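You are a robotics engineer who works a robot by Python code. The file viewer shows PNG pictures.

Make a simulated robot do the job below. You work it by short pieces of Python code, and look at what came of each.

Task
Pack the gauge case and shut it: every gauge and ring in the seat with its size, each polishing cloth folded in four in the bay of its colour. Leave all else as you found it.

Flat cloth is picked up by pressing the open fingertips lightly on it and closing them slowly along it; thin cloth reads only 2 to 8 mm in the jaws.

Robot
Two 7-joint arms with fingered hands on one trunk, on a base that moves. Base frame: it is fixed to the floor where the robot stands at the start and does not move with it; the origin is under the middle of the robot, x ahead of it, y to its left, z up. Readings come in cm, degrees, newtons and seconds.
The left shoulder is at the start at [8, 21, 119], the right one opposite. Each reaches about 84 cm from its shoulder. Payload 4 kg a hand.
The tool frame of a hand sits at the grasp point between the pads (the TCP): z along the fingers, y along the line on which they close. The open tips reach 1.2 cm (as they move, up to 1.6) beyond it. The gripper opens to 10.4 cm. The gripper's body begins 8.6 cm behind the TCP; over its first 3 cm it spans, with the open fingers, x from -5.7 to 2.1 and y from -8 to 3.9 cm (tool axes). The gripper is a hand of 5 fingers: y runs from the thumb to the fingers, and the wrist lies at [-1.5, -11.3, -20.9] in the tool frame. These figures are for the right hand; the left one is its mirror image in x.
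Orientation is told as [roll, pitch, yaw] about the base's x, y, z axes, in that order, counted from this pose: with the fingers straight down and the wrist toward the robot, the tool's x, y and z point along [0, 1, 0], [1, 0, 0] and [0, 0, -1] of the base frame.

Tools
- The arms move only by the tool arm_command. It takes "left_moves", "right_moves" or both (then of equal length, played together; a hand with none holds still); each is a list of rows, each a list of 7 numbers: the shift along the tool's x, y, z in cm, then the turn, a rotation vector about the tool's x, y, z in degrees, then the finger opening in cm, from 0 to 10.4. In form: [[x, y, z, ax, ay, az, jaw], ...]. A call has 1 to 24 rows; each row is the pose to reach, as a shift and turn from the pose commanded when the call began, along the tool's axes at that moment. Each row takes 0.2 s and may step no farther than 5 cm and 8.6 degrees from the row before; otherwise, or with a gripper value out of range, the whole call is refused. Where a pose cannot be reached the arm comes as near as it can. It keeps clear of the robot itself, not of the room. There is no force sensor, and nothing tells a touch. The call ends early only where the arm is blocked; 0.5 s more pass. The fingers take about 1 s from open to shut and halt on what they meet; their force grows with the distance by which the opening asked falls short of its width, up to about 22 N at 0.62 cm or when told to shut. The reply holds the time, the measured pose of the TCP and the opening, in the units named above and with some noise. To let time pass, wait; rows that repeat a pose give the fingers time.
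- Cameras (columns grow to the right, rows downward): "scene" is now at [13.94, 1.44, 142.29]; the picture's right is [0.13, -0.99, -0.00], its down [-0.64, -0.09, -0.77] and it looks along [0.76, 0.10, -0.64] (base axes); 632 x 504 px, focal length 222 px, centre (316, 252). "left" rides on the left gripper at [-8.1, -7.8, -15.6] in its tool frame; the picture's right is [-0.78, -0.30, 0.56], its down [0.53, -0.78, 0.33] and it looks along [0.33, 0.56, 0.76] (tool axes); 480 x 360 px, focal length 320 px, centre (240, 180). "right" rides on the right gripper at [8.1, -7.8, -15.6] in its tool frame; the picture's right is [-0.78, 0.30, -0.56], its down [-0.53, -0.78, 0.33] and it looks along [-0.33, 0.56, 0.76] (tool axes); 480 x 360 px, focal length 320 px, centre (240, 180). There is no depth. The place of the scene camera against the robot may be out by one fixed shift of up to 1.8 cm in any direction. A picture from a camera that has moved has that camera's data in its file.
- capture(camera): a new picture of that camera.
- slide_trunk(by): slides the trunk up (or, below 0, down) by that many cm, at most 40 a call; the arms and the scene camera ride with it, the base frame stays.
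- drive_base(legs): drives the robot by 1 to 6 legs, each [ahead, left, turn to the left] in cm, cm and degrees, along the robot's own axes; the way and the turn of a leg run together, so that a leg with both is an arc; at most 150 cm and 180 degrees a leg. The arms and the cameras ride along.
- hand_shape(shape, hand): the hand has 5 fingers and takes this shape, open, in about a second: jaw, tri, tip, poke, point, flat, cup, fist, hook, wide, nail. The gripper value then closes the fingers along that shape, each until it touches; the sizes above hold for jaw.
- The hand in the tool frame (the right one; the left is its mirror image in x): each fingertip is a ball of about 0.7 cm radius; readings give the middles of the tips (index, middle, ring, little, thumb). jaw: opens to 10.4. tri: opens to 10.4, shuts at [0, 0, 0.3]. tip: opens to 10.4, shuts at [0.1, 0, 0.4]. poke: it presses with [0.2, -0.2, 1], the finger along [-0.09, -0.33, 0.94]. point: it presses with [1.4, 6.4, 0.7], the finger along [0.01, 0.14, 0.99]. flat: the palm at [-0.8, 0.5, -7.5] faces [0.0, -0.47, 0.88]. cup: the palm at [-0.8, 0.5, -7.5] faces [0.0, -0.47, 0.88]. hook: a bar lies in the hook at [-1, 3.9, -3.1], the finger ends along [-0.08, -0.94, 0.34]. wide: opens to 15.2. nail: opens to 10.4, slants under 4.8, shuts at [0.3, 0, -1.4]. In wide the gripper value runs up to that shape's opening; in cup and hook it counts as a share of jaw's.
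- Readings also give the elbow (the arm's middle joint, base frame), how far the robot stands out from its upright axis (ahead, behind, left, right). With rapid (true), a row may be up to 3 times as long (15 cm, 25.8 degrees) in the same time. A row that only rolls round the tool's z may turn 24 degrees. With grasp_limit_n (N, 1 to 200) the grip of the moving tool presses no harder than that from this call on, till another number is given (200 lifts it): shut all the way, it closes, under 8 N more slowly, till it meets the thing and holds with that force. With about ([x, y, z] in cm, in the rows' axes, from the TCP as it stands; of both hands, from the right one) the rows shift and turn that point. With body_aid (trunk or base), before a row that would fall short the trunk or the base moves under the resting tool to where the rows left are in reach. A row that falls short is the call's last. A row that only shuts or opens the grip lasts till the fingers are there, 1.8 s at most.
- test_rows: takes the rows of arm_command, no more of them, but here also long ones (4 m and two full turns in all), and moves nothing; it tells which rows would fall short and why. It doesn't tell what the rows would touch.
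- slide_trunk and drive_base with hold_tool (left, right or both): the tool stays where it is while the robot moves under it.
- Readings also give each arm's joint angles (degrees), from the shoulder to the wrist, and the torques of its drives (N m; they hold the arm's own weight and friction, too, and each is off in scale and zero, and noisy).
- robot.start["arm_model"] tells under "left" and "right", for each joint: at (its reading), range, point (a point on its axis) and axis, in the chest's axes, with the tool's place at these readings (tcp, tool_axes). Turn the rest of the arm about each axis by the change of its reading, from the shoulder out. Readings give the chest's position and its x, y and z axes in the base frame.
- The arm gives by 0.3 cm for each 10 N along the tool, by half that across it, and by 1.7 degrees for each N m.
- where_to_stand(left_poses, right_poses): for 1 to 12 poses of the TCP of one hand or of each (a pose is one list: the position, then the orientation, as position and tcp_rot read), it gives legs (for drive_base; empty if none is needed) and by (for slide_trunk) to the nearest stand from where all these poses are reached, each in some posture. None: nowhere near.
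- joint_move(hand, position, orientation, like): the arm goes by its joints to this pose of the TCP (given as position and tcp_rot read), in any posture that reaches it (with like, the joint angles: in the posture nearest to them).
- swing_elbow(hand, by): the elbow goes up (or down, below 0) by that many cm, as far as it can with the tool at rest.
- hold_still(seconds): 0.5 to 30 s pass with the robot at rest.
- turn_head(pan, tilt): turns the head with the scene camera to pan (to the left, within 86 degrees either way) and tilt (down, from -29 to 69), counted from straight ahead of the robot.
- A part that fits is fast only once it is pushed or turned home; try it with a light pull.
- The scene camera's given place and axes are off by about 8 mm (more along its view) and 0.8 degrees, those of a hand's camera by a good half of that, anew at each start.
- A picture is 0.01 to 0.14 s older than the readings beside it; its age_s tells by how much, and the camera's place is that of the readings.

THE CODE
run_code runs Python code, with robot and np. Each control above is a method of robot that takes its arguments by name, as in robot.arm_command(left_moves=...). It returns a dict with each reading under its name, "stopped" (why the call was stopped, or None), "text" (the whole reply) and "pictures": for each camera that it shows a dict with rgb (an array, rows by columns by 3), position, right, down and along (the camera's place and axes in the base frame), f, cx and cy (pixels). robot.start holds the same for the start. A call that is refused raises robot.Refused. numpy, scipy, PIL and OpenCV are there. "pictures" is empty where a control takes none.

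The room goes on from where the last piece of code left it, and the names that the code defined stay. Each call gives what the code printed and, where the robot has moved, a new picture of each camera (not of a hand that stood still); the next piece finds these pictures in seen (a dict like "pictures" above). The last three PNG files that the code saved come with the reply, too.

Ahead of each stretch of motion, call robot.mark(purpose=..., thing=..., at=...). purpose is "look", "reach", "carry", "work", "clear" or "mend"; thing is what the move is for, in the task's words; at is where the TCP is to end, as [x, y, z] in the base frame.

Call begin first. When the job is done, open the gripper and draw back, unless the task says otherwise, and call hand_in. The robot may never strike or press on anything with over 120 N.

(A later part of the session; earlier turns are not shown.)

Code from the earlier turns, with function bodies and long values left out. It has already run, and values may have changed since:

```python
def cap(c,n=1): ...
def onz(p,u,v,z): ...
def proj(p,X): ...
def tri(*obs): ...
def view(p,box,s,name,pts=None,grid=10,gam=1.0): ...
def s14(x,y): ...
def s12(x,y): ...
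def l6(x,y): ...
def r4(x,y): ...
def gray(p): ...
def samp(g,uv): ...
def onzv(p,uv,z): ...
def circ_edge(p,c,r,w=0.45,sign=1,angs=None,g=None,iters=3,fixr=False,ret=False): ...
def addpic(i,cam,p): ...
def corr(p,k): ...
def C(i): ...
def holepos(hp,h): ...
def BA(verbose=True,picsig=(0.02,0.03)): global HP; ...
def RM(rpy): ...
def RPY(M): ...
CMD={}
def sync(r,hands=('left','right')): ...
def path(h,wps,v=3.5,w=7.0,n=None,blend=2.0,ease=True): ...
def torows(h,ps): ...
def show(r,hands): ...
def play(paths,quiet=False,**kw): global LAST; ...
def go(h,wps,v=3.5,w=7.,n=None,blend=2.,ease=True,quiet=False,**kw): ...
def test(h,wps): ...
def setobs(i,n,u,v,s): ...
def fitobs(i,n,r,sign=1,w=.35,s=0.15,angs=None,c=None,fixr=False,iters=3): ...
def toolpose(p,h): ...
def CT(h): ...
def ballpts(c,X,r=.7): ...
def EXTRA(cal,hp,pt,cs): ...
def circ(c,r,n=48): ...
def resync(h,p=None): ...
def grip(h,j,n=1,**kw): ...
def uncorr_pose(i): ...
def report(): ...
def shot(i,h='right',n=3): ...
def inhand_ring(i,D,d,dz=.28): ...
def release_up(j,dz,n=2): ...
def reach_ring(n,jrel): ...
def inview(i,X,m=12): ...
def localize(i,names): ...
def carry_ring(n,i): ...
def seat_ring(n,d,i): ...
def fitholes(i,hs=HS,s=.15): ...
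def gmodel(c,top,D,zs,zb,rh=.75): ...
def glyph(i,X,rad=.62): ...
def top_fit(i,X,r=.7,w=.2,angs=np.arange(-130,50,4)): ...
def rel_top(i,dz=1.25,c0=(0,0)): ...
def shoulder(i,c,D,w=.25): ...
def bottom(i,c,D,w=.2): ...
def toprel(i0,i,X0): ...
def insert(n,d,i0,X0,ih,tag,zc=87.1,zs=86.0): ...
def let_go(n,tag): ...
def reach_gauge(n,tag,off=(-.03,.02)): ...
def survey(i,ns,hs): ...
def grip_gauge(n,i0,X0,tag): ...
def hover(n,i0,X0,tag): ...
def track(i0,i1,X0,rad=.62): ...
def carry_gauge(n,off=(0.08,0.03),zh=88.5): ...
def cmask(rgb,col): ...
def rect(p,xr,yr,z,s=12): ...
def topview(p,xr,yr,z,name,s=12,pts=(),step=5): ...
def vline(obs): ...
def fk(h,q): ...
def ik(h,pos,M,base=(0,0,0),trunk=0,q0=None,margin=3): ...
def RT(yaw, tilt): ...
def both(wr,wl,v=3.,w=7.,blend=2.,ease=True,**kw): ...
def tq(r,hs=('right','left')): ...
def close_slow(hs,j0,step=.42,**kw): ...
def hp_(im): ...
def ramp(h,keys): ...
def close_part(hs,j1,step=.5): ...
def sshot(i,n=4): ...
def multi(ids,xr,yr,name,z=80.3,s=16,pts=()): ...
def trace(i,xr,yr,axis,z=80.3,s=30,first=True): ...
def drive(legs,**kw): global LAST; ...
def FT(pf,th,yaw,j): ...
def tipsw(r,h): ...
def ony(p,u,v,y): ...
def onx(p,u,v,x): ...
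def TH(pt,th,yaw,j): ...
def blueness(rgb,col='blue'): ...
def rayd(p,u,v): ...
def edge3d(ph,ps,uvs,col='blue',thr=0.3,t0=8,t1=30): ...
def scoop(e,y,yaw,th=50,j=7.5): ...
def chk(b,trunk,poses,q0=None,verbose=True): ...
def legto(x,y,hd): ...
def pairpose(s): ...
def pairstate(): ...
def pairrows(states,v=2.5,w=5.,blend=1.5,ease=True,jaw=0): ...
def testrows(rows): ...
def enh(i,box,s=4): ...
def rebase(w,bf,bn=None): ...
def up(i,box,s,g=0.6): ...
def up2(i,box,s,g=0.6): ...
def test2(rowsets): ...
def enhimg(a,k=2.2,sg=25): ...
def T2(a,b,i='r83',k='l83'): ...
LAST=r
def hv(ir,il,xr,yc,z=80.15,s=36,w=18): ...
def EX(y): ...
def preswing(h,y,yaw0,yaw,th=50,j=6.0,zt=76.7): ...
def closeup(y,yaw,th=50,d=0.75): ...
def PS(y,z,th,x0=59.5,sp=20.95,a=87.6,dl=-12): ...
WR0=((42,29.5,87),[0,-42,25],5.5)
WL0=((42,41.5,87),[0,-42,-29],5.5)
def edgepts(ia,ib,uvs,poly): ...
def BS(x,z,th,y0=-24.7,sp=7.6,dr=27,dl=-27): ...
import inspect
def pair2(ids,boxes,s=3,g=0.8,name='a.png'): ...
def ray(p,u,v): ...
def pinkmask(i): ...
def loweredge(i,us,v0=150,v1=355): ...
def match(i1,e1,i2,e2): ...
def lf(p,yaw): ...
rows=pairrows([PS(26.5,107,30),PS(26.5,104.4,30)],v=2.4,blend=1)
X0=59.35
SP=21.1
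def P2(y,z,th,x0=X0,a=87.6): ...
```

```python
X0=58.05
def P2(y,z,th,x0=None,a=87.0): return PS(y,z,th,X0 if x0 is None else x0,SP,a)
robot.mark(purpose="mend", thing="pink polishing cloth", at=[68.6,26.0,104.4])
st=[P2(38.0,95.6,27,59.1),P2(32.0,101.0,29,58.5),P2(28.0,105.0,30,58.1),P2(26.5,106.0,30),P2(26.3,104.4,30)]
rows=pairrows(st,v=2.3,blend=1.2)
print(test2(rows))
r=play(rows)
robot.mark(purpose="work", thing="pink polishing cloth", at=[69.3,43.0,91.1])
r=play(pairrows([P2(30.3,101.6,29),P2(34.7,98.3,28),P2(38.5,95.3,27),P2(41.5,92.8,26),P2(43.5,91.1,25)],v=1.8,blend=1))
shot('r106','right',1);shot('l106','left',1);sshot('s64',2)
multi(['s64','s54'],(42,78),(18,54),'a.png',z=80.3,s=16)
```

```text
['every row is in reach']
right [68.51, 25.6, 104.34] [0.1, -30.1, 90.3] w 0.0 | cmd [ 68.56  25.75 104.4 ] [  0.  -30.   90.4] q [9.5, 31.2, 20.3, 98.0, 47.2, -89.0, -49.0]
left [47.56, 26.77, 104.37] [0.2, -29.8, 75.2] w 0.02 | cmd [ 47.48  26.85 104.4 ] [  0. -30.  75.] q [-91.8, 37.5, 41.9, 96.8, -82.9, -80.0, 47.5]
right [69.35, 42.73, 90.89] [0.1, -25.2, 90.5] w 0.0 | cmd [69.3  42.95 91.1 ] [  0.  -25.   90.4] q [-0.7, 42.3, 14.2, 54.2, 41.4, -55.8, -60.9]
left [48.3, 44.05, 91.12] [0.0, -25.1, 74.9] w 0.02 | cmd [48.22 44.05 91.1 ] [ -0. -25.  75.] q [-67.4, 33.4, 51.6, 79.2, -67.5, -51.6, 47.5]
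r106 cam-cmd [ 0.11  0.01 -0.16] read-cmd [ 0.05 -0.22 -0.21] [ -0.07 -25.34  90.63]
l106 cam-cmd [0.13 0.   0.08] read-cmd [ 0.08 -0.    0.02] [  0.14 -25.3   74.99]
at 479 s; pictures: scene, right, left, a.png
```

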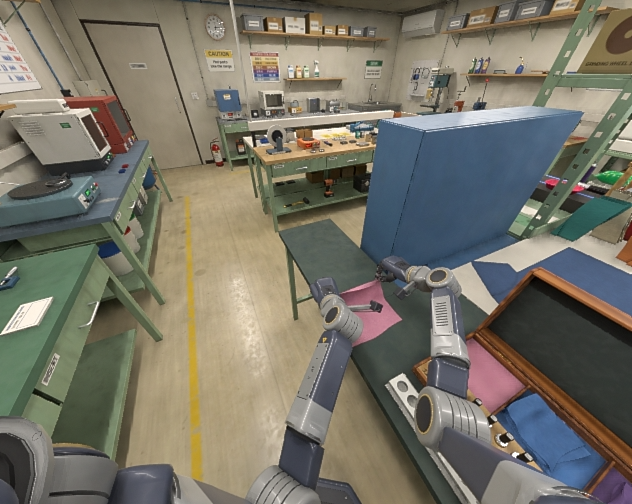

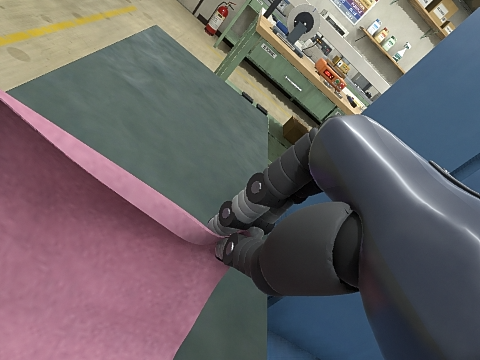

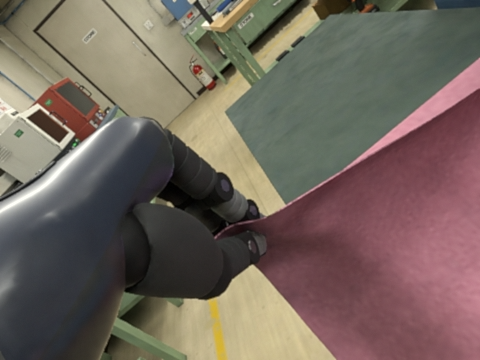

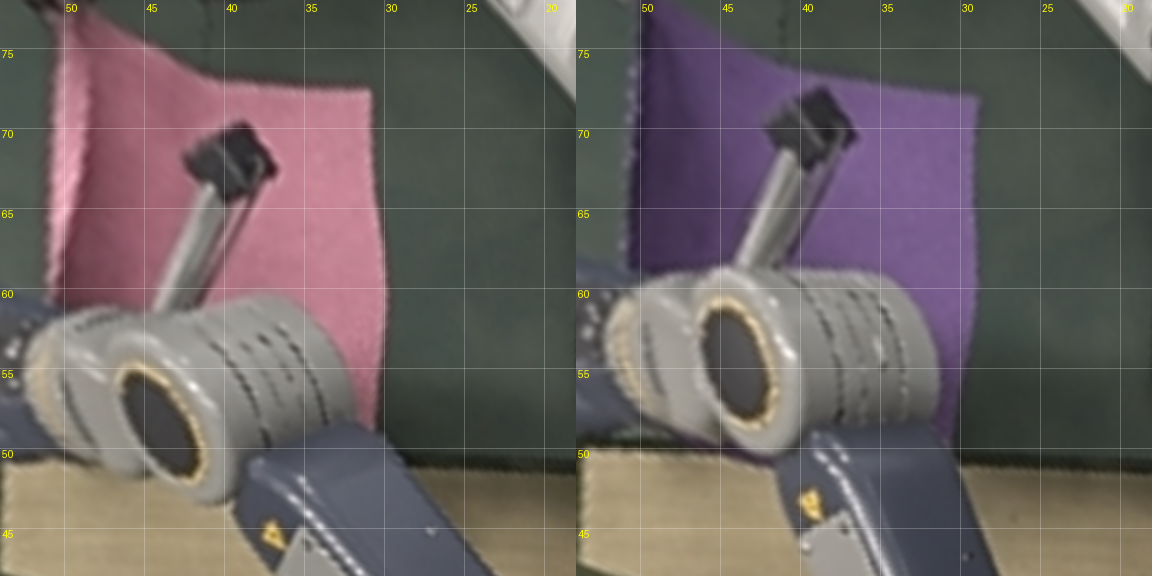

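```python
st=[P2(41.2,90.8,26,58.4,88),P2(36.0,87.6,32,58.8,90),P2(33.8,84.6,37,59.05,91.2),P2(33.0,83.0,40,59.1,91.5)]
rows=pairrows(st,v=1.7,blend=1.3)
t=test2(rows); print(t)
assert all('every row' in s for s in t)
robot.mark(purpose="work", thing="pink polishing cloth", at=list(np.round(pairpose(st[-1])[0][0],1)))
r=play(rows)
shot('r107','right',1);shot('l107','left',1);sshot('s65',2)
multi(['s65','s55'],(42,78),(18,54),'a.png',z=80.3,s=16)
```

```text
['every row is in reach']
right [70.09, 33.31, 82.96] [0.0, -40.2, 95.1] w 0.0 | cmd [69.9  33.28 83.  ] [  0.  -40.   94.9] q [7.6, 28.2, 23.5, 50.5, 70.9, -64.2, -98.7]
left [48.8, 32.75, 82.97] [0.6, -39.8, 79.1] w 0.02 | cmd [48.81 32.72 83.  ] [  0.  -40.   79.5] q [-81.7, 24.2, 43.0, 59.9, -96.9, -67.4, 96.8]
r107 cam-cmd [ 0.17 -0.01 -0.14] read-cmd [ 0.19  0.03 -0.04] [ -0.03 -40.28  94.97]
l107 cam-cmd [0.04 0.09 0.01] read-cmd [-0.01  0.03 -0.03] [  0.54 -39.78  79.09]
at 482 s; pictures: scene, right, left, a.png
```

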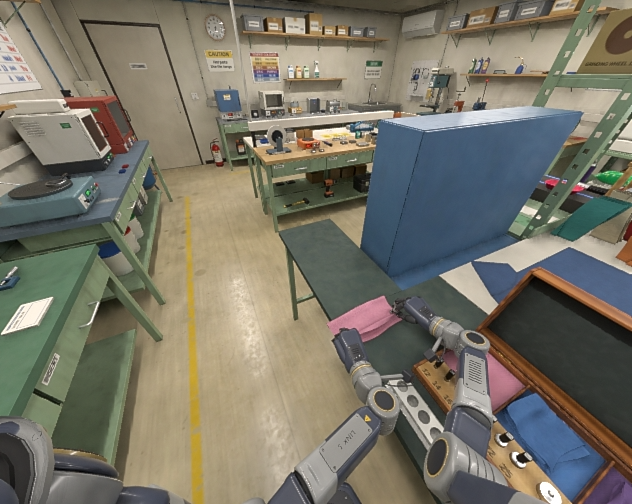

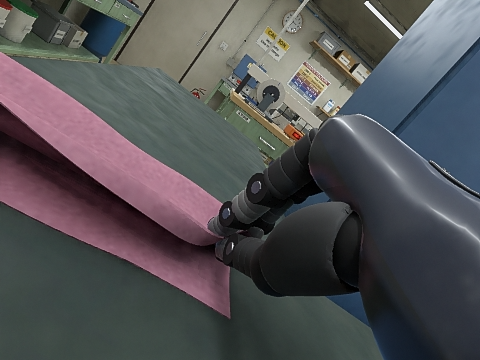

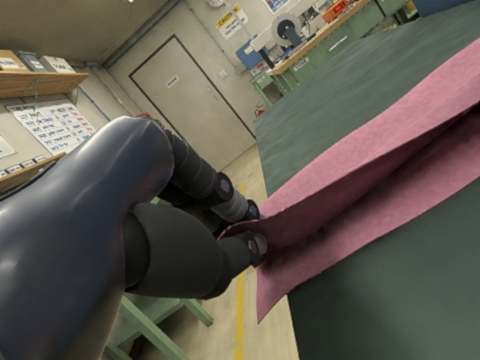

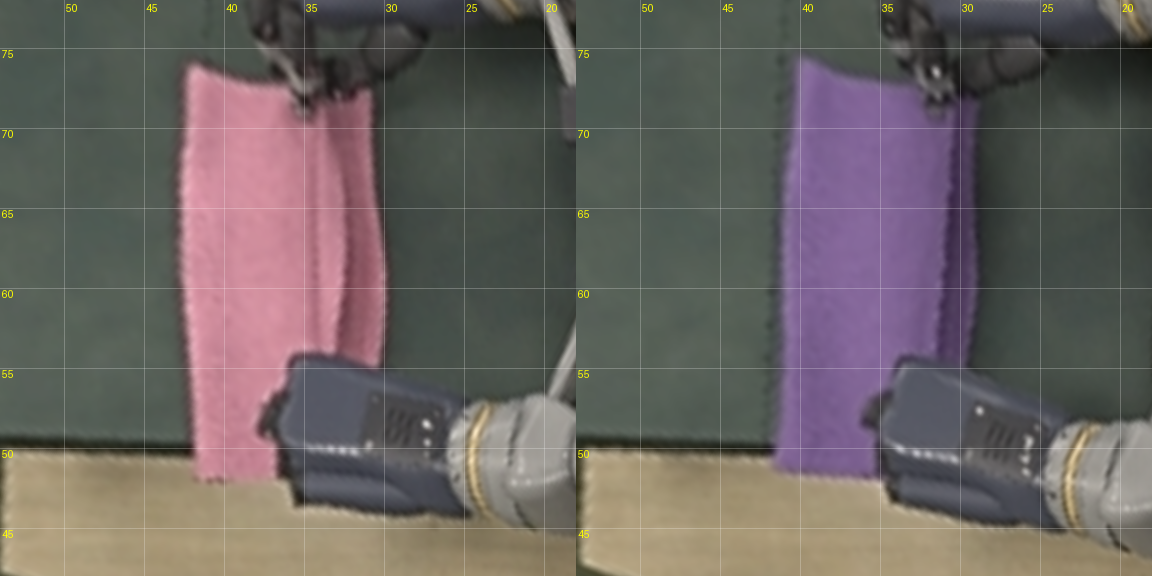

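```python
print(np.round(onz(C('r107'),230,319,80.2),1), [np.round(onz(C('l107'),258,324,z),1) for z in (80.2,79.6,79.0)])
print(np.round(onz(C('l107'),288,292,80.2),1))
pair2(['l107','r107'],[(150,150,370,350),(110,150,330,350)],name='a.png',g=0.6)
pair2(['l90','r90'],[(150,150,370,350),(110,150,330,350)],name='b.png',g=0.6)
print(tipsw(r,'right')); print(tipsw(r,'left'))
```

```text
[71.6 30.3 80.2] [array([47.3, 29.6, 80.2]), array([46.9, 30.4, 79.6]), array([46.5, 31.3, 79. ])]
[49.4 30.4 80.2]
[[69.13 33.56 82.67]
 [70.86 33.73 82.72]
 [69.96 33.02 82.39]]
[[49.77 33.23 82.84]
 [47.73 32.53 82.62]
 [49.05 32.56 82.55]]
at 482 s; pictures: a.png, b.png
```

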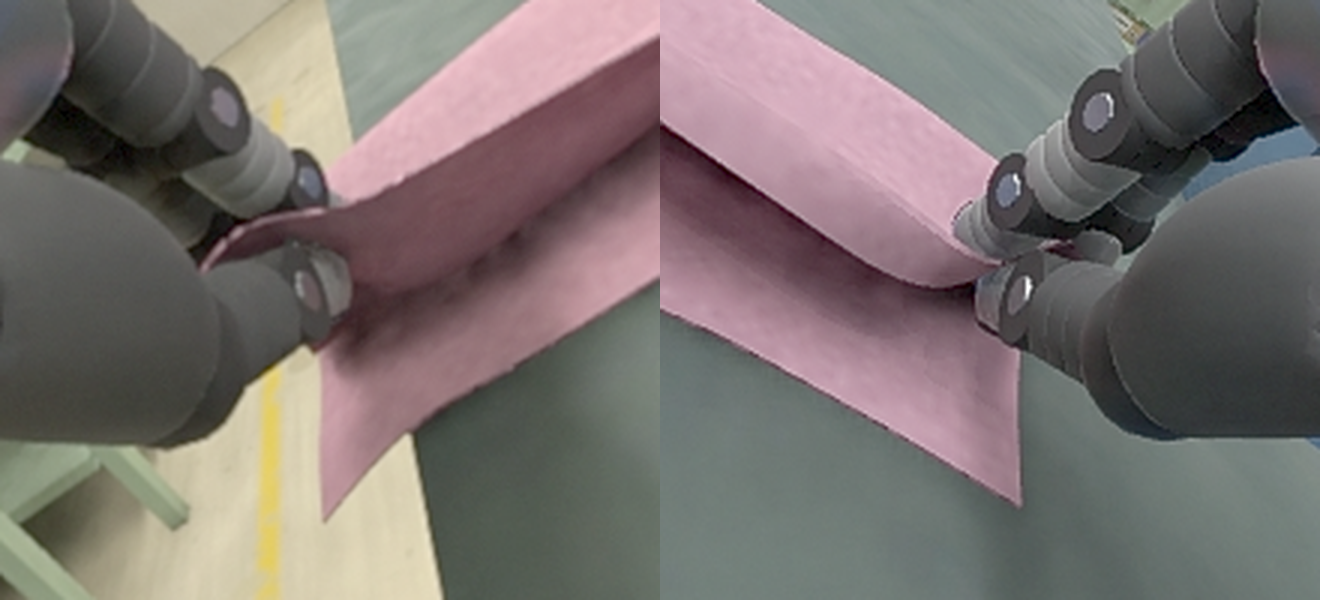

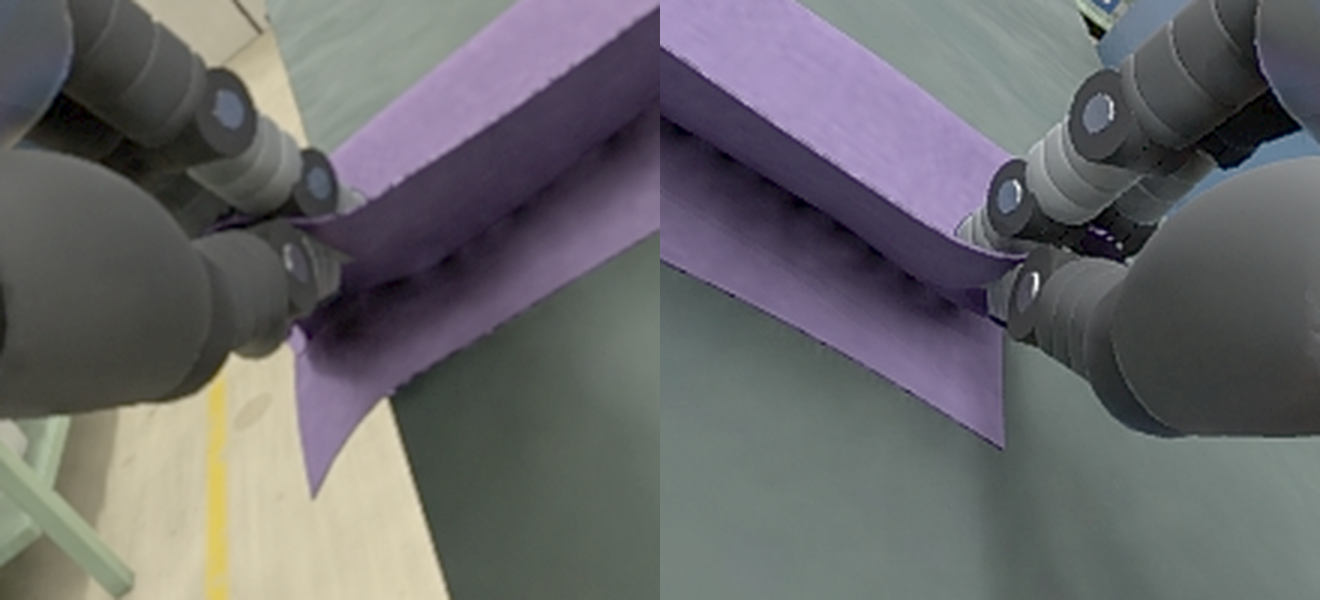

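```python
def rel(h,dirv):
    p,R,_=CMD[h]; p=p.copy(); R=R.copy(); d=np.array(dirv,float)
    return ramp(h,[(p,R,1.0,1),(p,R,2.0,1),(p,R,2.2,1),(p+2.6*d+[0,0,0.5],R,2.2,3),(p+3.6*d+[0,0,5.0],R,2.2,3)])
robot.mark(purpose="clear", thing="pink polishing cloth", at=list(np.round(CMD['right'][0]+[0,-3.6,5.0],1)))
r=play({'right':rel('right',(0,-1,0)),'left':rel('left',(0,-1,0))})
shot('r108','right',2);shot('l108','left',2);sshot('s66',3)
multi(['s66','r108','l108'],(42,78),(22,48),'a.png',z=80.4,s=16)
```

```text
right [69.97, 29.39, 87.87] [-0.1, -40.2, 95.3] w 2.23 | cmd [69.9  29.68 88.  ] [ -0.  -40.   94.9] q [9.3, 23.5, 23.0, 66.5, 68.0, -70.7, -87.4]
left [48.78, 28.99, 87.96] [0.4, -40.1, 79.2] w 1.87 | cmd [48.81 29.12 88.  ] [ -0.  -40.   79.5] q [-89.4, 24.8, 43.4, 69.2, -94.0, -73.9, 88.3]
r108 cam-cmd [ 0.1  -0.17  0.08] read-cmd [ 0.07 -0.29 -0.13] [ -0.23 -40.24  95.26]
l108 cam-cmd [0.   0.11 0.11] read-cmd [-0.03 -0.13 -0.04] [  0.41 -40.14  79.17]
at 485 s; pictures: scene, right, left, a.png
```

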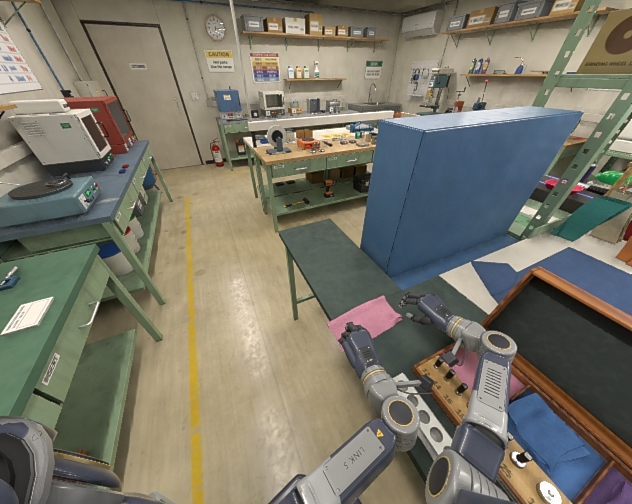

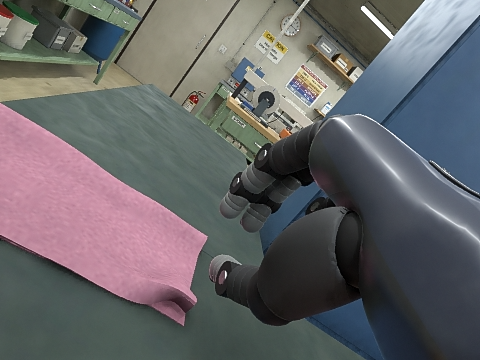

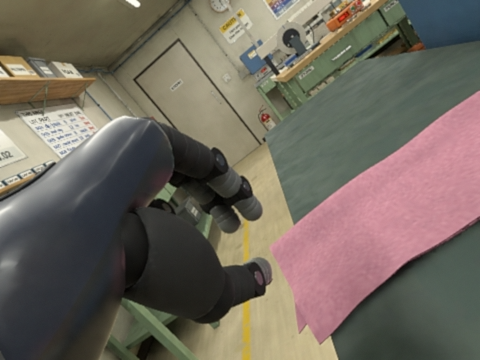

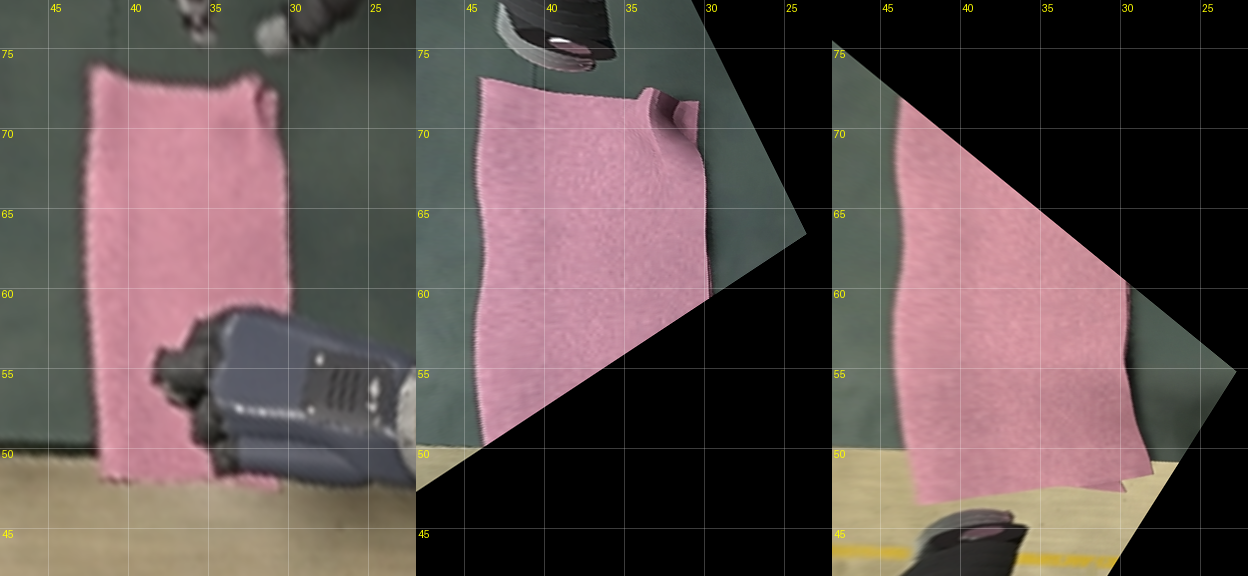

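```python
pair2(['r108','l108'],[(110,240,230,340),(250,260,370,360)],s=6,name='a.png',g=0.8)
```

```text
at 485 s; pictures: a.png
```

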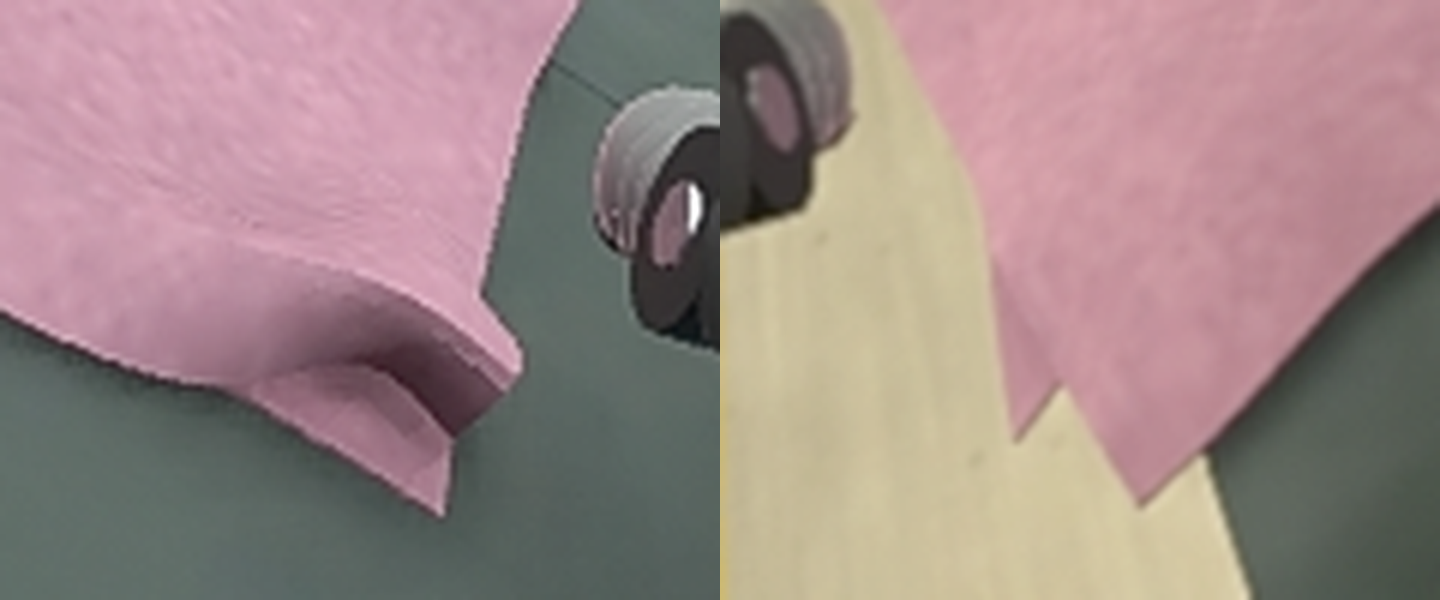

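```python
multi(['l108','l91'],(44,56),(25,45),'a.png',z=80.4,s=32)
pair2(['l92','r92'],[(0,0,480,360),(0,0,480,360)],s=1,g=0.8,name='b.png')
print(legto(6,20,20), rebase(WR0,(6,20,20)), rebase(WL0,(6,20,20)))
```

```text
[7.760770080013452, 28.651079147970076, -35.0] (array([41.15, 21.4 , 87.  ]), array([[-0.87,  0.37,  0.33],
       [ 0.5 ,  0.64,  0.58],
       [ 0.  ,  0.67, -0.74]]), 5.5) (array([34.27, 31.23, 87.  ]), array([[-0.1 ,  0.74,  0.67],
       [ 0.99,  0.08,  0.07],
       [-0.  ,  0.67, -0.74]]), 5.5)
at 485 s; pictures: a.png, b.png
```

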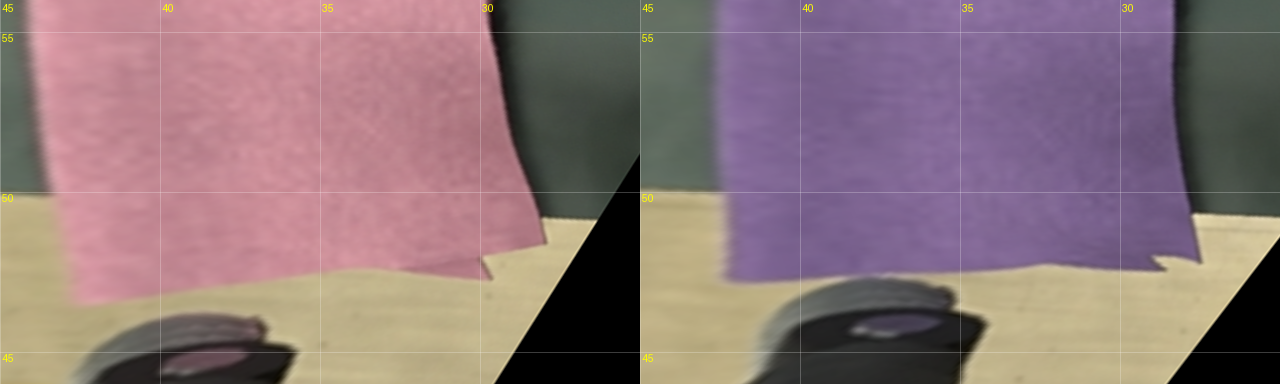

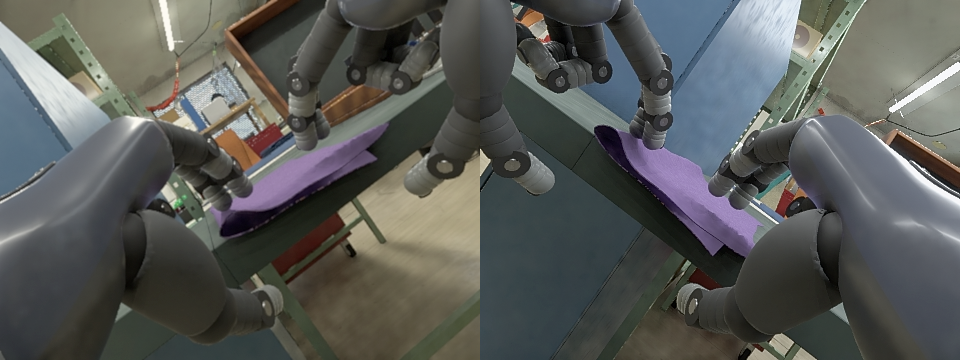

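```python
bf=(6,21.2,20)
WR1=((42,30.7,87),[0,-42,25],5.5); WL1=((42,42.7,87),[0,-42,-29],5.5)
robot.mark(purpose="reach", thing="pink polishing cloth", at=[47.5,32.0,79.8])
wr=[rebase(WR1,bf)]; wl=[rebase(WL1,bf)]
r=both(wr,wl,v=3.5,w=7.5)
r=drive([legto(*bf)])
```

```text
right [41.24, 21.28, 86.72] [0.1, -41.9, 60.0] w 5.3 | cmd [41.15 21.4  87.  ] [ -0. -42.  60.] q [14.7, -41.5, -35.8, 105.9, 44.2, 17.4, -63.9]
left [34.32, 31.28, 87.05] [-0.3, -41.9, 6.3] w 5.32 | cmd [34.27 31.23 87.  ] [ -0. -42.   6.] q [-106.5, -62.8, 39.5, 101.1, -118.7, -25.7, 166.1]
drive [17.11 -7.03 55.  ] -> [6.13, 20.74, 19.9] None
right [42.19, 30.72, 86.86] [-0.1, -41.9, 24.8] 5.3
left [42.28, 42.97, 86.98] [-0.3, -41.9, -28.7] 5.32
at 492 s; pictures: scene, right, left
```

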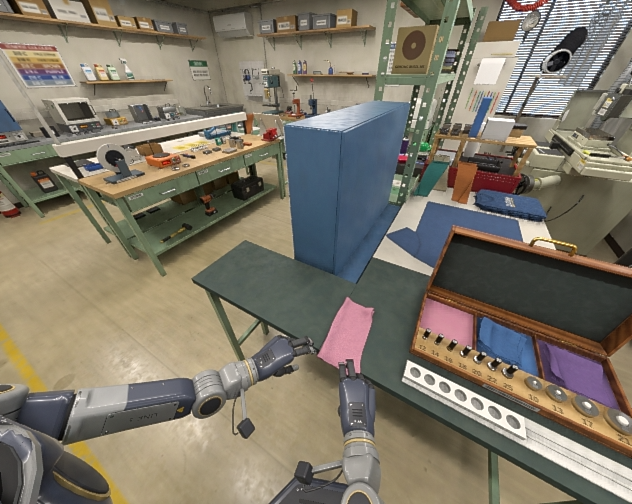

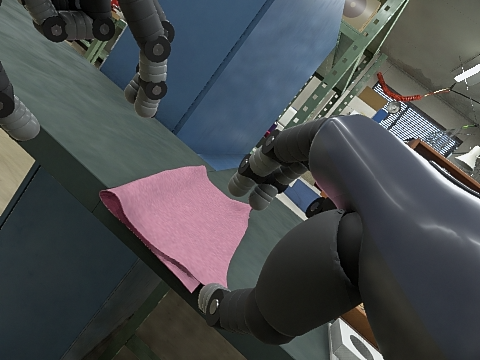

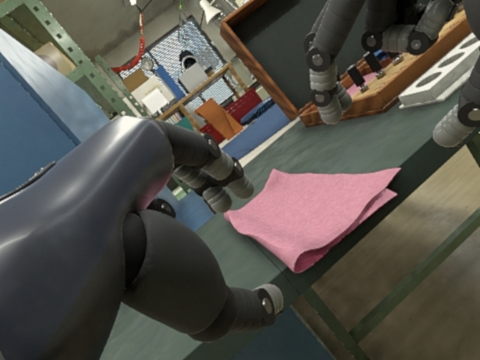

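```python
shot('r109','right',2);shot('l109','left',2);sshot('s67',4)
pair2(['l109','r109'],[(210,150,420,290),(80,150,270,310)],s=3,name='a.png',g=0.8)
print(CMD)
print(LAST.keys() if isinstance(LAST,dict) else type(LAST))
print(robot.start['arm_model']['left'] if False else [ (j['range']) for j in robot.start['arm_model']['left']['joints']] if 'joints' in robot.start['arm_model']['left'] else robot.start['arm_model']['left'])
```

```text
r109 cam-cmd [ 0.05  0.04 -0.04] read-cmd [0. 0. 0.] [ -0.05 -41.95  24.98]
l109 cam-cmd [-0.03 -0.08  0.06] read-cmd [0. 0. 0.] [ -0.09 -41.99 -28.79]
{'left': [array([42.28, 42.97, 86.98]), array([[ 0.48,  0.65,  0.58],
       [ 0.88, -0.36, -0.33],
       [-0.  ,  0.67, -0.74]]), 5.5], 'right': [array([42.19, 30.72, 86.86]), array([[-0.42,  0.68,  0.61],
       [ 0.91,  0.31,  0.28],
       [-0.  ,  0.67, -0.74]]), 5.5]}
dict_keys(['stopped', 'text', 'clock', 'left_position', 'left_tcp_rot', 'left_grip_width', 'left_shape', 'left_fingertips', 'left_joint angles', 'left_joint torques', 'left_elbow', 'right_position', 'right_tcp_rot', 'right_grip_width', 'right_shape', 'right_fingertips', 'right_joint angles', 'right_joint torques', 'right_elbow', 'trunk travel left (down, up)', 'robot x, y, heading', 'stands out', 'chest position', 'chest axes', 'head pan, tilt', 'pictures'])
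{'at': [10.58, 23.79, 4.03, 123.53, 7.75, -111.0, -9.65], 'range': [[-107.0, 107.0], [-66.0, 124.0], [-147.0, 147.0], [2.0, 147.0], [-164.0, 164.0], [-115.0, 115.0], [-172.0, 172.0]], 'point': [[7.7, 21.0, 7.03], [7.72, 21.0, 0.03], [11.31, 21.66, -8.2], [17.91, 22.75, -28.2], [21.23, 23.86, -19.04], [31.76, 27.05, -1.86], [35.99, 27.05, -7.44]], 'axis': [[-0.0024, 0.0, 1.0], [0.1836, -0.983, 0.0004], [-0.3987, -0.0741, 0.9141], [0.2463, -0.9688, 0.0289], [-0.5162, -0.1564, -0.8421], [0.1334, -0.9859, 0.1013], [-0.6048, 0.0, 0.7964]], 'slides': [False, False, False, False, False, False, False], 'tcp': [43.18, 25.55, -22.74], 'tool_axes': [[0.0001, 1.0, 0.0001], [1.0, -0.0001, 0.0038], [0.0038, 0.0001, -1.0]]}
at 492 s; pictures: a.png
```

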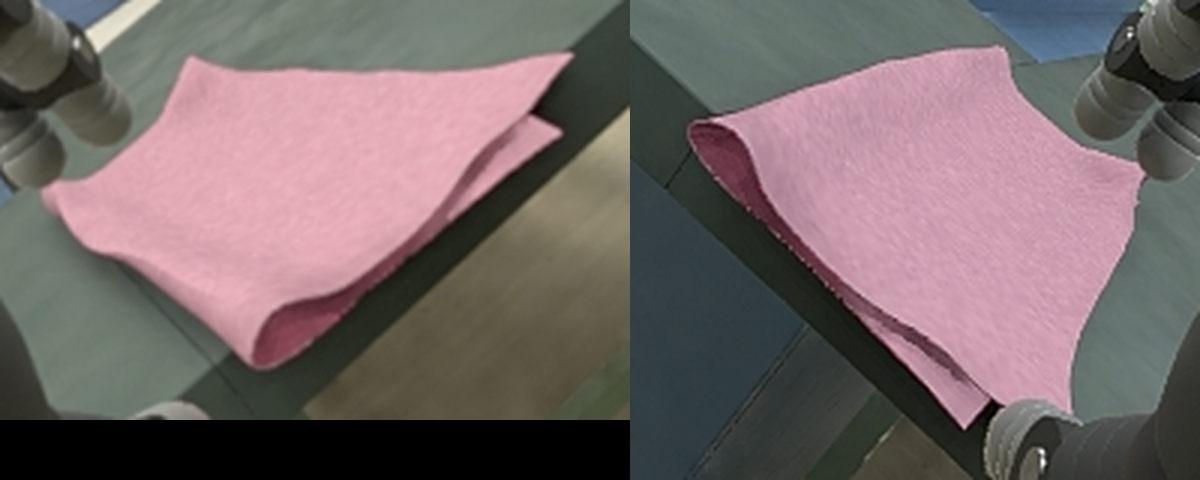

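```python
L=C('l109');Rr_=C('r109')
def t2(a,b): 
    X=tri((L,*a),(Rr_,*b)); return X
for nm,a,b in [('bottom corner',(397.3,194.3),(191.7,293)),('fold tip',(295,271.7),(100,193.3)),('loop top',(299,253),(113,191.5))]:
    print(nm,t2(a,b))
print('top corner',[np.round(onz(L,400.7,168,z),1) for z in (80.2,80.5,81)], np.round(tri((L,400.7,168),(C('l108'),320,343))[0] if isinstance(tri((L,400.7,168),(C('l108'),320,343)),tuple) else tri((L,400.7,168),(C('l108'),320,343)),2))
# top-layer edge and bottom-layer edge by curve matching
def poly(pts,n=40):
    pts=np.array(pts,float); out=[]
    for a,b in zip(pts[:-1],pts[1:]):
        for t in np.linspace(0,1,n,endpoint=False): out.append(tuple(a+(b-a)*t))
    return out
toL=lambda x,y:(210+x/3,150+y/3); toR=lambda x,y:(80+(x-630)/3,150+y/3)
topL=[toL(*p) for p in [(528,113),(480,155),(445,197),(395,253),(350,285),(290,303)]]
topR=[toR(*p) for p in [(735,130),(750,165),(775,215),(820,265),(870,305),(930,345),(1000,402)]]
for u,v,b in match('l109',topL,'r109',poly(topR)): print('top',round(b[0],2),np.round(b[1],2),'dx',round(b[1][0]-EX(b[1][1]),2))
botL=[toL(*p) for p in [(520,163),(450,222),(400,268),(350,312),(290,358)]]
botR=[toR(*p) for p in [(692,145),(720,185),(760,220),(810,270),(860,318),(910,373),(965,429)]]
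for u,v,b in match('l109',botL,'r109',poly(botR)): print('bot',round(b[0],2),np.round(b[1],2),'dx',round(b[1][0]-EX(b[1][1]),2))
wr=[TH((EX(31.3)-4,31.3,76.7),52,25,5.6)]; wl=[TH((EX(42.3)-4,42.3,76.7),52,-29,5.6)]
print(wr,wl)
```

```text
bottom corner (array([47.06, 30.49, 79.37]), array([0.02, 0.02]))
fold tip (array([47.37, 41.24, 80.45]), array([0.02, 0.02]))
loop top (array([46.69, 40.17, 81.7 ]), array([0.05, 0.05]))
top corner [array([48.3, 28.1, 80.2]), array([47.7, 28.4, 80.5]), array([46.8, 29. , 81. ])] [48.33 28.13 80.23]
top 0.0 [44.63 32.37 81.9 ] dx -4.66
top 0.0 [40.06 36.25 84.59] dx -9.4
top 0.0 [48.66 33.71 79.46] dx -0.69
top 0.0 [46.94 36.49 80.28] dx -2.53
top 0.0 [59.04 34.87 73.51] dx 9.64
top 0.0 [46.76 39.59 81.41] dx -2.85
bot 0.0 [45.76 32.71 80.37] dx -3.54
bot 0.0 [48.17 34.24 79.07] dx -1.2
bot 0.0 [52.36 34.9  76.57] dx 2.96
bot 0.0 [54.34 36.68 75.48] dx 4.86
bot 0.0 [47.87 40.32 79.62] dx -1.76
[(array([47.02, 32.13, 79.69]), array([[-0.42,  0.56,  0.71],
       [ 0.91,  0.26,  0.33],
       [-0.  ,  0.79, -0.62]]), 5.6)] [(array([47.43, 41.35, 79.69]), array([[ 0.48,  0.54,  0.69],
       [ 0.87, -0.3 , -0.38],
       [ 0.  ,  0.79, -0.62]]), 5.6)]
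at 492 s; pictures: none, as the robot has not moved
```

```python
def K(dx,y,z,yaw,j,n,th=52):
    p,R,_=TH((EX(y)+dx,y,z),th,yaw,j); return (p,R,j,n)
yR,yL=32.5,39.9
kR=[K(-4,31.4,76.9,25,5.6,5),K(-0.85,yR,77.0,25,5.4,3),K(-0.75,yR,79.5,25,2.8,4),K(-0.78,yR,80.1,25,0,4),(None,None,0,7)]
kL=[K(-4,42.4,76.9,-29,5.6,5),K(-1.5,42.4,76.9,-29,5.5,3),K(-0.85,40.8,77.0,-29,5.4,4),K(-0.75,yL,79.4,-29,2.8,4),K(-0.78,yL,80.1,-29,0,4),(None,None,0,3)]
rows={'right':ramp('right',kR),'left':ramp('left',kL)}
print(len(rows['right']),len(rows['left']))
print(test2(rows))
for k in kR[:-1]+kL[:-1]: print(np.round(k[0],2),k[2])
print(LAST['left_elbow'],LAST['right_elbow'],LAST['left_joint angles'],LAST['right_joint angles'])
```

```text
23 23
['left hand would fall short: row 2, 3, 4, 5, 6, 7, 8, 9, 10, 11, 12, 13, 14, 15, 16, 17, 18, 19, 20, 21, 22, 23 (row 2: joint 1, 7 at its end (1 is at the shoulder); short by 1.0 cm and 1.0 degrees; another posture of the arm reaches the last pose; with body_aid the robot looks for a place from which the rows are in reach)']
[47.02 32.23 79.89] 5.6
[50.16 33.3  79.91] 5.4
[49.54 32.96 81.39] 2.8
[48.73 32.6  80.88] 0
[47.43 41.45 79.89] 5.6
[49.91 41.47 79.85] 5.5
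[50.46 39.88 79.91] 5.4
[49.82 39.37 81.29] 2.8
[49.04 39.79 80.88] 0
[3.93, 70.64, 111.4] [0.13, 0.94, 102.38] [-106.7, -62.9, 39.5, 101.0, -118.7, -25.8, 166.2] [14.9, -41.5, -35.9, 105.9, 44.2, 17.3, -64.0]
at 492 s; pictures: scene
```

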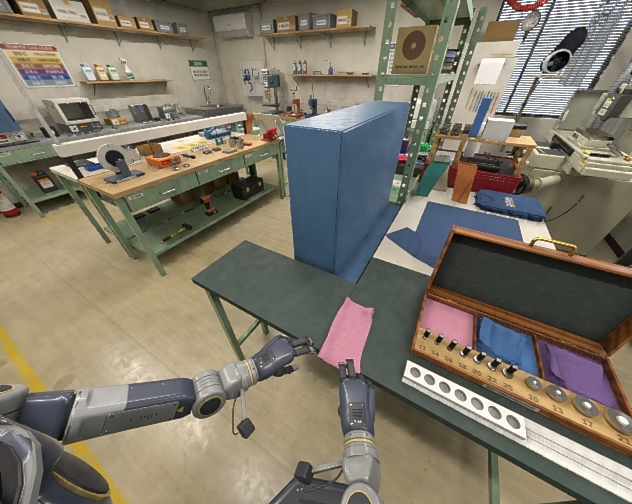

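```python
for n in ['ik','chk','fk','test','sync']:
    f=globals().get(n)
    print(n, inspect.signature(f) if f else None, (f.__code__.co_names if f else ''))
print(LAST['chest position'],LAST['chest axes'])
```

```text
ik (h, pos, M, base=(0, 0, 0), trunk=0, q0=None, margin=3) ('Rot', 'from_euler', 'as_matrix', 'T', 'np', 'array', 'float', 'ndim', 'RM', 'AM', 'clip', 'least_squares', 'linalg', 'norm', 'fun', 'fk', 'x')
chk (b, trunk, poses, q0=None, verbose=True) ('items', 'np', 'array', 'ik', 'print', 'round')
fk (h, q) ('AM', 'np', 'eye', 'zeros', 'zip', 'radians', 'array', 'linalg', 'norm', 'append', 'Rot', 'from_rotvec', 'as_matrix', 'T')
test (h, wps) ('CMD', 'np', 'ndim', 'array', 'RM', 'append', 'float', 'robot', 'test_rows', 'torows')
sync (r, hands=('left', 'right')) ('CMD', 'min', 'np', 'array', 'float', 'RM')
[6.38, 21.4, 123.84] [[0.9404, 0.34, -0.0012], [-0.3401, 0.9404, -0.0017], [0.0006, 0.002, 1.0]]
at 492 s; pictures: none, as the robot has not moved
```

```python
AML=robot.start['arm_model']
def chain(h,q):
    m=AML[h]; R=np.eye(3); t=np.zeros(3); pts=[]
    from scipy.spatial.transform import Rotation as Rot
    for dq,p,a in zip(np.radians(np.array(q)-np.array(m['at'])),m['point'],m['axis']):
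        p=np.array(p);a=np.array(a)/np.linalg.norm(a)
        pw=R@p+t; aw=R@a; pts.append(pw)
        Rj=Rot.from_rotvec(aw*dq).as_matrix()
        R=Rj@R; t=Rj@(t-pw)+pw
    tcp=R@np.array(m['tcp'])+t; M=R@np.array(m['tool_axes']).T
    return tcp,M,pts
def world(h,q,cp=None,ca=None):
    cp=np.array(LAST['chest position']) if cp is None else cp; A=np.array(LAST['chest axes']).T if ca is None else ca
    tcp,M,pts=chain(h,q)
    return A@tcp+cp, A@M, [A@p+cp for p in pts]
from scipy.spatial.transform import Rotation as Rot
def jac(h,q):
    p0,M0,_=world(h,q); J=np.zeros((6,7))
    for i in range(7):
        qq=np.array(q,float); qq[i]+=0.01
        p,M,_=world(h,qq); J[:3,i]=(p-p0)/0.01; J[3:,i]=np.degrees(Rot.from_matrix(M@M0.T).as_rotvec())/0.01*0.5
    return J,p0,M0
def selfmotion(h,q,sign,n=60,step=3):
    q=np.array(q,float); _,pt,Mt=jac(h,q); prev=None; out=[]
    for k in range(n):
        J,p,M=jac(h,q); v=np.linalg.svd(J)[2][-1]
        if prev is None:
            dz=world(h,q+v*0.1)[2][3][2]-world(h,q)[2][3][2]
            if dz*sign<0: v=-v
        elif v@prev<0: v=-v
        prev=v; q=q+v*step
        for _ in range(3):
            J,p,M=jac(h,q); e=np.r_[pt-p,np.degrees(Rot.from_matrix(Mt@M.T).as_rotvec())*0.5]; q=q+np.linalg.pinv(J)@e
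        out.append((q.copy(),world(h,q)[2][3]))
    return out
qL=LAST['left_joint angles']
print(np.round(world('left',qL)[0],1),np.round(world('left',qL)[2][3],1))
for q,e in selfmotion('left',qL,-1,n=70,step=4)[::4]: print(np.round(q,0),np.round(e,1))
```

```text
[42.1 42.9 87.2] [  3.7  71.1 111.5]
[-105.  -62.   40.  101. -122.  -25.  168.] [  3.1  70.8 111. ]
[-101.  -59.   42.  101. -133.  -20.  176.] [  1.1  69.6 109.4]
[ -98.  -56.   44.  101. -145.  -18.  185.] [ -0.3  68.5 108.2]
[ -95.  -54.   45.  101. -157.  -16.  195.] [ -1.4  67.5 107.1]
[ -92.  -52.   45.  101. -169.  -15.  205.] [ -2.3  66.5 106.3]
[ -90.  -50.   46.  101. -181.  -15.  215.] [ -3.   65.6 105.4]
[ -87.  -48.   47.  101. -193.  -16.  225.] [ -3.7  64.5 104.6]
[ -84.  -46.   47.  101. -205.  -17.  235.] [ -4.4  63.3 103.8]
[ -81.  -43.   48.  101. -217.  -18.  245.] [ -5.1  61.9 102.8]
[ -77.  -40.   48.  101. -229.  -21.  254.] [ -5.7  60.  101.7]
[ -71.  -36.   48.  101. -240.  -25.  262.] [ -6.3  57.5 100.4]
[ -64.  -31.   47.  101. -251.  -31.  267.] [-6.7 54.3 98.9]
[ -54.  -27.   43.  101. -259.  -38.  270.] [-6.5 50.8 97.6]
[ -42.  -23.   38.  101. -265.  -44.  272.] [-5.9 47.5 96.7]
[ -30.  -19.   31.  101. -270.  -49.  272.] [-5.1 44.8 96.1]
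[ -18.  -17.   23.  101. -273.  -54.  272.] [-4.2 42.5 95.7]
[  -5.  -16.   14.  101. -276.  -57.  271.] [-3.2 40.7 95.6]
[   7.  -16.    5.  101. -279.  -61.  271.] [-2.3 39.  95.5]
at 492 s; pictures: none, as the robot has not moved
```

```python
def solve(h,pos,M,q0,cp=None,ca=None,it=30):
    q=np.array(q0,float); pos=np.array(pos,float); M=RM(M) if np.ndim(M)==1 else M
    for _ in range(it):
        J,p,Mc=jac(h,q); e=np.r_[pos-p,np.degrees(Rot.from_matrix(M@Mc.T).as_rotvec())*0.5]
        dq=J.T@np.linalg.solve(J@J.T+1e-4*np.eye(6),e); n=np.abs(dq).max()
        q=q+dq*min(1,8/max(n,1e-9))
        if np.abs(e).max()<0.01: break
    return q
def track(h,q,poses,n=8):
    q=np.array(q,float); out=[]
    for (p,M) in poses:
        M=RM(M) if np.ndim(M)==1 else M
        p0,M0,_=world(h,q); rv=Rot.from_matrix(M@M0.T).as_rotvec()
        for t in np.linspace(0,1,n+1)[1:]:
            q=solve(h,p0+(np.array(p)-p0)*t,Rot.from_rotvec(rv*t).as_matrix()@M0,q)
        out.append(q.copy())
    return out
cy=36.2; sp=7.2
LIFT=[[48.6,cy,82.6,0,51,27,-27,sp],[50,cy,85.5,14,47,27,-27,sp],[53,cy+.5,92,20,40,27,-27,sp],[54.5,cy+1,104,18.7,37,27,-27,sp],[55,38.2,113,17.4,35,27,-27,sp]]
LP=[pairpose(s) for s in LIFT]
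posesR=[(k[0],k[1]) for k in kR[:-1]]+[x[0] for x in LP]
posesL=[(k[0],k[1]) for k in kL[:-1]]+[x[1] for x in LP]
print('right test',test('right',[(p,M,0) for p,M in posesR]))
for q in track('right',LAST['right_joint angles'],posesR): print(np.round(q,0))
print('left low elbow')
q0=solve('left',CMD['left'][0],CMD['left'][1],[-42,-23,38,101,95,-44,-88]); print(np.round(q0,0))
for q in track('left',q0,posesL): print(np.round(q,0))
```

```text
right test every row is in reach
right fingertips at the last pose, as now bent (base frame): [[57.5, 37.4, 114.6], [58.7, 36.2, 114.6], [55.1, 30.3, 117.1], [55.6, 29.1, 117.6], [54.1, 32.8, 110.7]]
[  0. -20. -30.  79.  38.  39. -42.]
[  3. -15. -31.  76.  41.  36. -43.]
[  3. -18. -31.  81.  41.  34. -45.]
[  2. -19. -30.  80.  40.  35. -44.]
[  1. -21. -28.  86.  39.  29. -45.]
[-28. -19.   4.  96.  26.   7. -24.]
[-40. -10.  25. 107.  31. -23. -28.]
[-36.   8.  26. 120.  16. -56. -17.]
[-35.  30.  23. 122.   6. -80. -15.]
left low elbow
[-42. -22.  39. 100.  94. -44. -88.]
[ -38.   -7.   38.   71.  112.  -54. -120.]
[ -37.   -1.   40.   68.  107.  -55. -118.]
[ -39.   -2.   38.   68.  109.  -52. -119.]
[ -40.   -4.   36.   73.  111.  -49. -117.]
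[ -40.   -6.   36.   73.  112.  -49. -118.]
[ -41.   -9.   34.   79.  113.  -43. -115.]
[ -42.  -15.   21.   93.  117.  -14. -114.]
[-25.  -8.   6. 106.  20. -23. -19.]
[-23.  10.   7. 118.  14. -55. -13.]
[-20.  30.   7. 119.  14. -79. -11.]
at 492 s; pictures: scene
```

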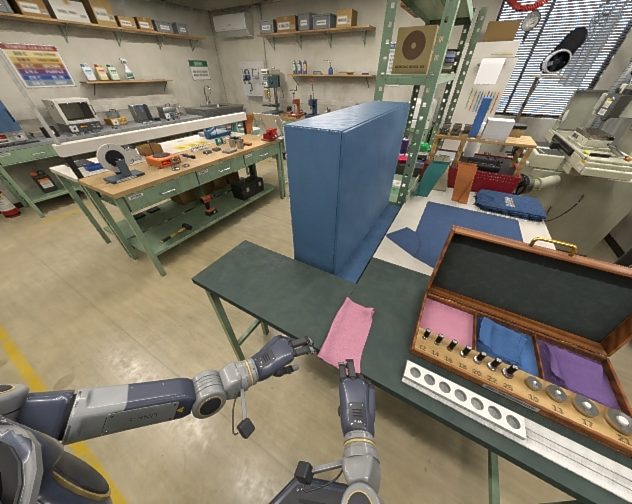

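```python
qL=np.array(LAST['left_joint angles'],float)
for tgt,like in [((CMD['left'][0],CMD['left'][1]),[-42,-23,38,101,95,-44,-88]),(((40,46,88),[0,-30,-25]),[-50,-20,38,101,60,-40,-50]),(((40,46,88),[0,-20,-25]),[-60,-20,38,101,20,-40,-10])]:
    q1=solve('left',tgt[0],tgt[1],like); print('target q',np.round(q1,0))
    for t in np.linspace(0,1,9):
        p,M,pts=world('left',qL+(q1-qL)*t); print('   ',np.round(p,1),np.round(RPY(M),0))
# rows then swing
for pose in [((41,45,88),[0,-15,-25]),((41,45,90),[0,-20,-15]),((41,45,92),[0,-20,-10])]:
    q=track('left',qL,[pose])[0]; print(pose,np.round(q,0), test('left',[(pose[0],pose[1],5.5)]).split('\n')[0] if isinstance(test('left',[(pose[0],pose[1],5.5)]),str) else '')
    for qq,e in selfmotion('left',q,-1,n=40,step=4)[::6]: print('      ',np.round(qq,0),np.round(e,1))
```

```text
target q [-42. -22.  39. 100.  94. -44. -88.]
    [42.1 42.9 87.2] [ -0. -42. -29.]
    [43.6 49.7 85.7] [  7. -41. -16.]
    [41.9 55.9 82.1] [ 13. -32.  -4.]
    [37.8 58.8 77.5] [ 16. -19.   3.]
    [33.7 57.5 73.5] [13. -5.  4.]
    [31.6 52.9 71.8] [ 5.  2. -3.]
    [32.8 47.2 73.3] [ -5.  -2. -13.]
    [36.9 43.2 78.5] [ -9. -19. -22.]
    [42.3 43.  87. ] [ -0. -42. -29.]
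target q [-48. -26.  46. 111.  73. -45. -62.]
    [42.1 42.9 87.2] [ -0. -42. -29.]
    [44.1 48.7 87.3] [  6. -43. -17.]
    [43.6 54.5 85.6] [ 11. -38.  -5.]
    [41.  58.3 82.6] [ 14. -28.   3.]
    [37.7 58.9 79.5] [ 14. -16.   6.]
    [35.3 56.5 77.6] [10. -7.  4.]
    [34.9 52.4 78.1] [ 2. -5. -5.]
    [36.8 48.3 81.5] [ -3. -13. -15.]
    [40. 46. 88.] [  0. -30. -25.]
target q [-71. -31.  59. 114.  57. -46. -36.]
    [42.1 42.9 87.2] [ -0. -42. -29.]
    [45.  47.2 88.8] [  5. -45. -19.]
    [46.  52.1 88.7] [ 10. -43.  -9.]
    [45.1 56.  87.2] [ 13. -36.  -1.]
    [43.1 57.7 84.9] [ 14. -26.   3.]
    [40.9 56.9 83. ] [ 12. -16.   3.]
    [39.4 54.  82.4] [  8. -10.  -3.]
    [39.1 50.  83.9] [  2. -11. -13.]
    [40. 46. 88.] [  0. -20. -25.]
((41, 45, 88), [0, -15, -25]) [ -93.  -43.   65.  114. -133.   41.  168.] every row is in reach
       [ -91.  -41.   65.  114. -132.   43.  166.] [ -1.6  62.4 101.6]
       [ -81.  -28.   66.  114. -133.   53.  153.] [-2.2 55.6 97.6]
       [ -66.  -17.   60.  114. -135.   62.  143.] [-1.3 49.4 95.3]
       [ -48.  -11.   47.  114. -138.   67.  137.] [-0.3 45.8 94.6]
       [ -30.   -8.   32.  114. -139.   70.  134.] [ 0.4 43.8 94.4]
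       [ -13.   -7.   16.  114. -140.   71.  132.] [ 1.  42.5 94.3]
       [   5.   -7.    0.  114. -141.   73.  130.] [ 1.5 41.4 94.3]
((41, 45, 90), [0, -20, -15]) [ -70.  -29.   53.  120. -146.   45.  167.] every row is in reach
       [ -67.  -27.   52.  120. -145.   46.  164.] [-4.7 53.5 97.7]
       [ -50.  -20.   42.  120. -144.   52.  154.] [-4.2 48.5 96.1]
       [ -32.  -16.   29.  121. -144.   56.  147.] [-3.4 45.  95.5]
       [ -14.  -14.   14.  121. -144.   59.  142.] [-2.6 42.4 95.2]
       [   4.  -14.   -1.  121. -145.   62.  138.] [-1.8 40.2 95.1]
       [  22.  -14.  -16.  121. -145.   64.  134.] [-0.8 38.  95.2]
       [  40.  -16.  -30.  121. -146.   67.  129.] [ 0.6 35.5 95.5]
((41, 45, 92), [0, -20, -10]) [ -61.  -23.   47.  125. -154.   51.  171.] every row is in reach
       [ -59.  -22.   45.  125. -154.   52.  169.] [-4.2 50.5 96.5]
       [ -41.  -17.   33.  125. -153.   55.  160.] [-3.6 46.5 95.7]
       [ -23.  -15.   18.  125. -153.   58.  155.] [-3.  43.6 95.3]
       [  -5.  -14.    3.  125. -152.   60.  150.] [-2.3 41.3 95.2]
       [  13.  -14.  -12.  125. -153.   62.  145.] [-1.5 39.  95.2]
       [  31.  -16.  -27.  125. -153.   64.  141.] [-0.5 36.6 95.5]
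       [  49.  -20.  -40.  125. -154.   67.  134.] [ 1.2 33.5 96.1]
at 492 s; pictures: scene
```

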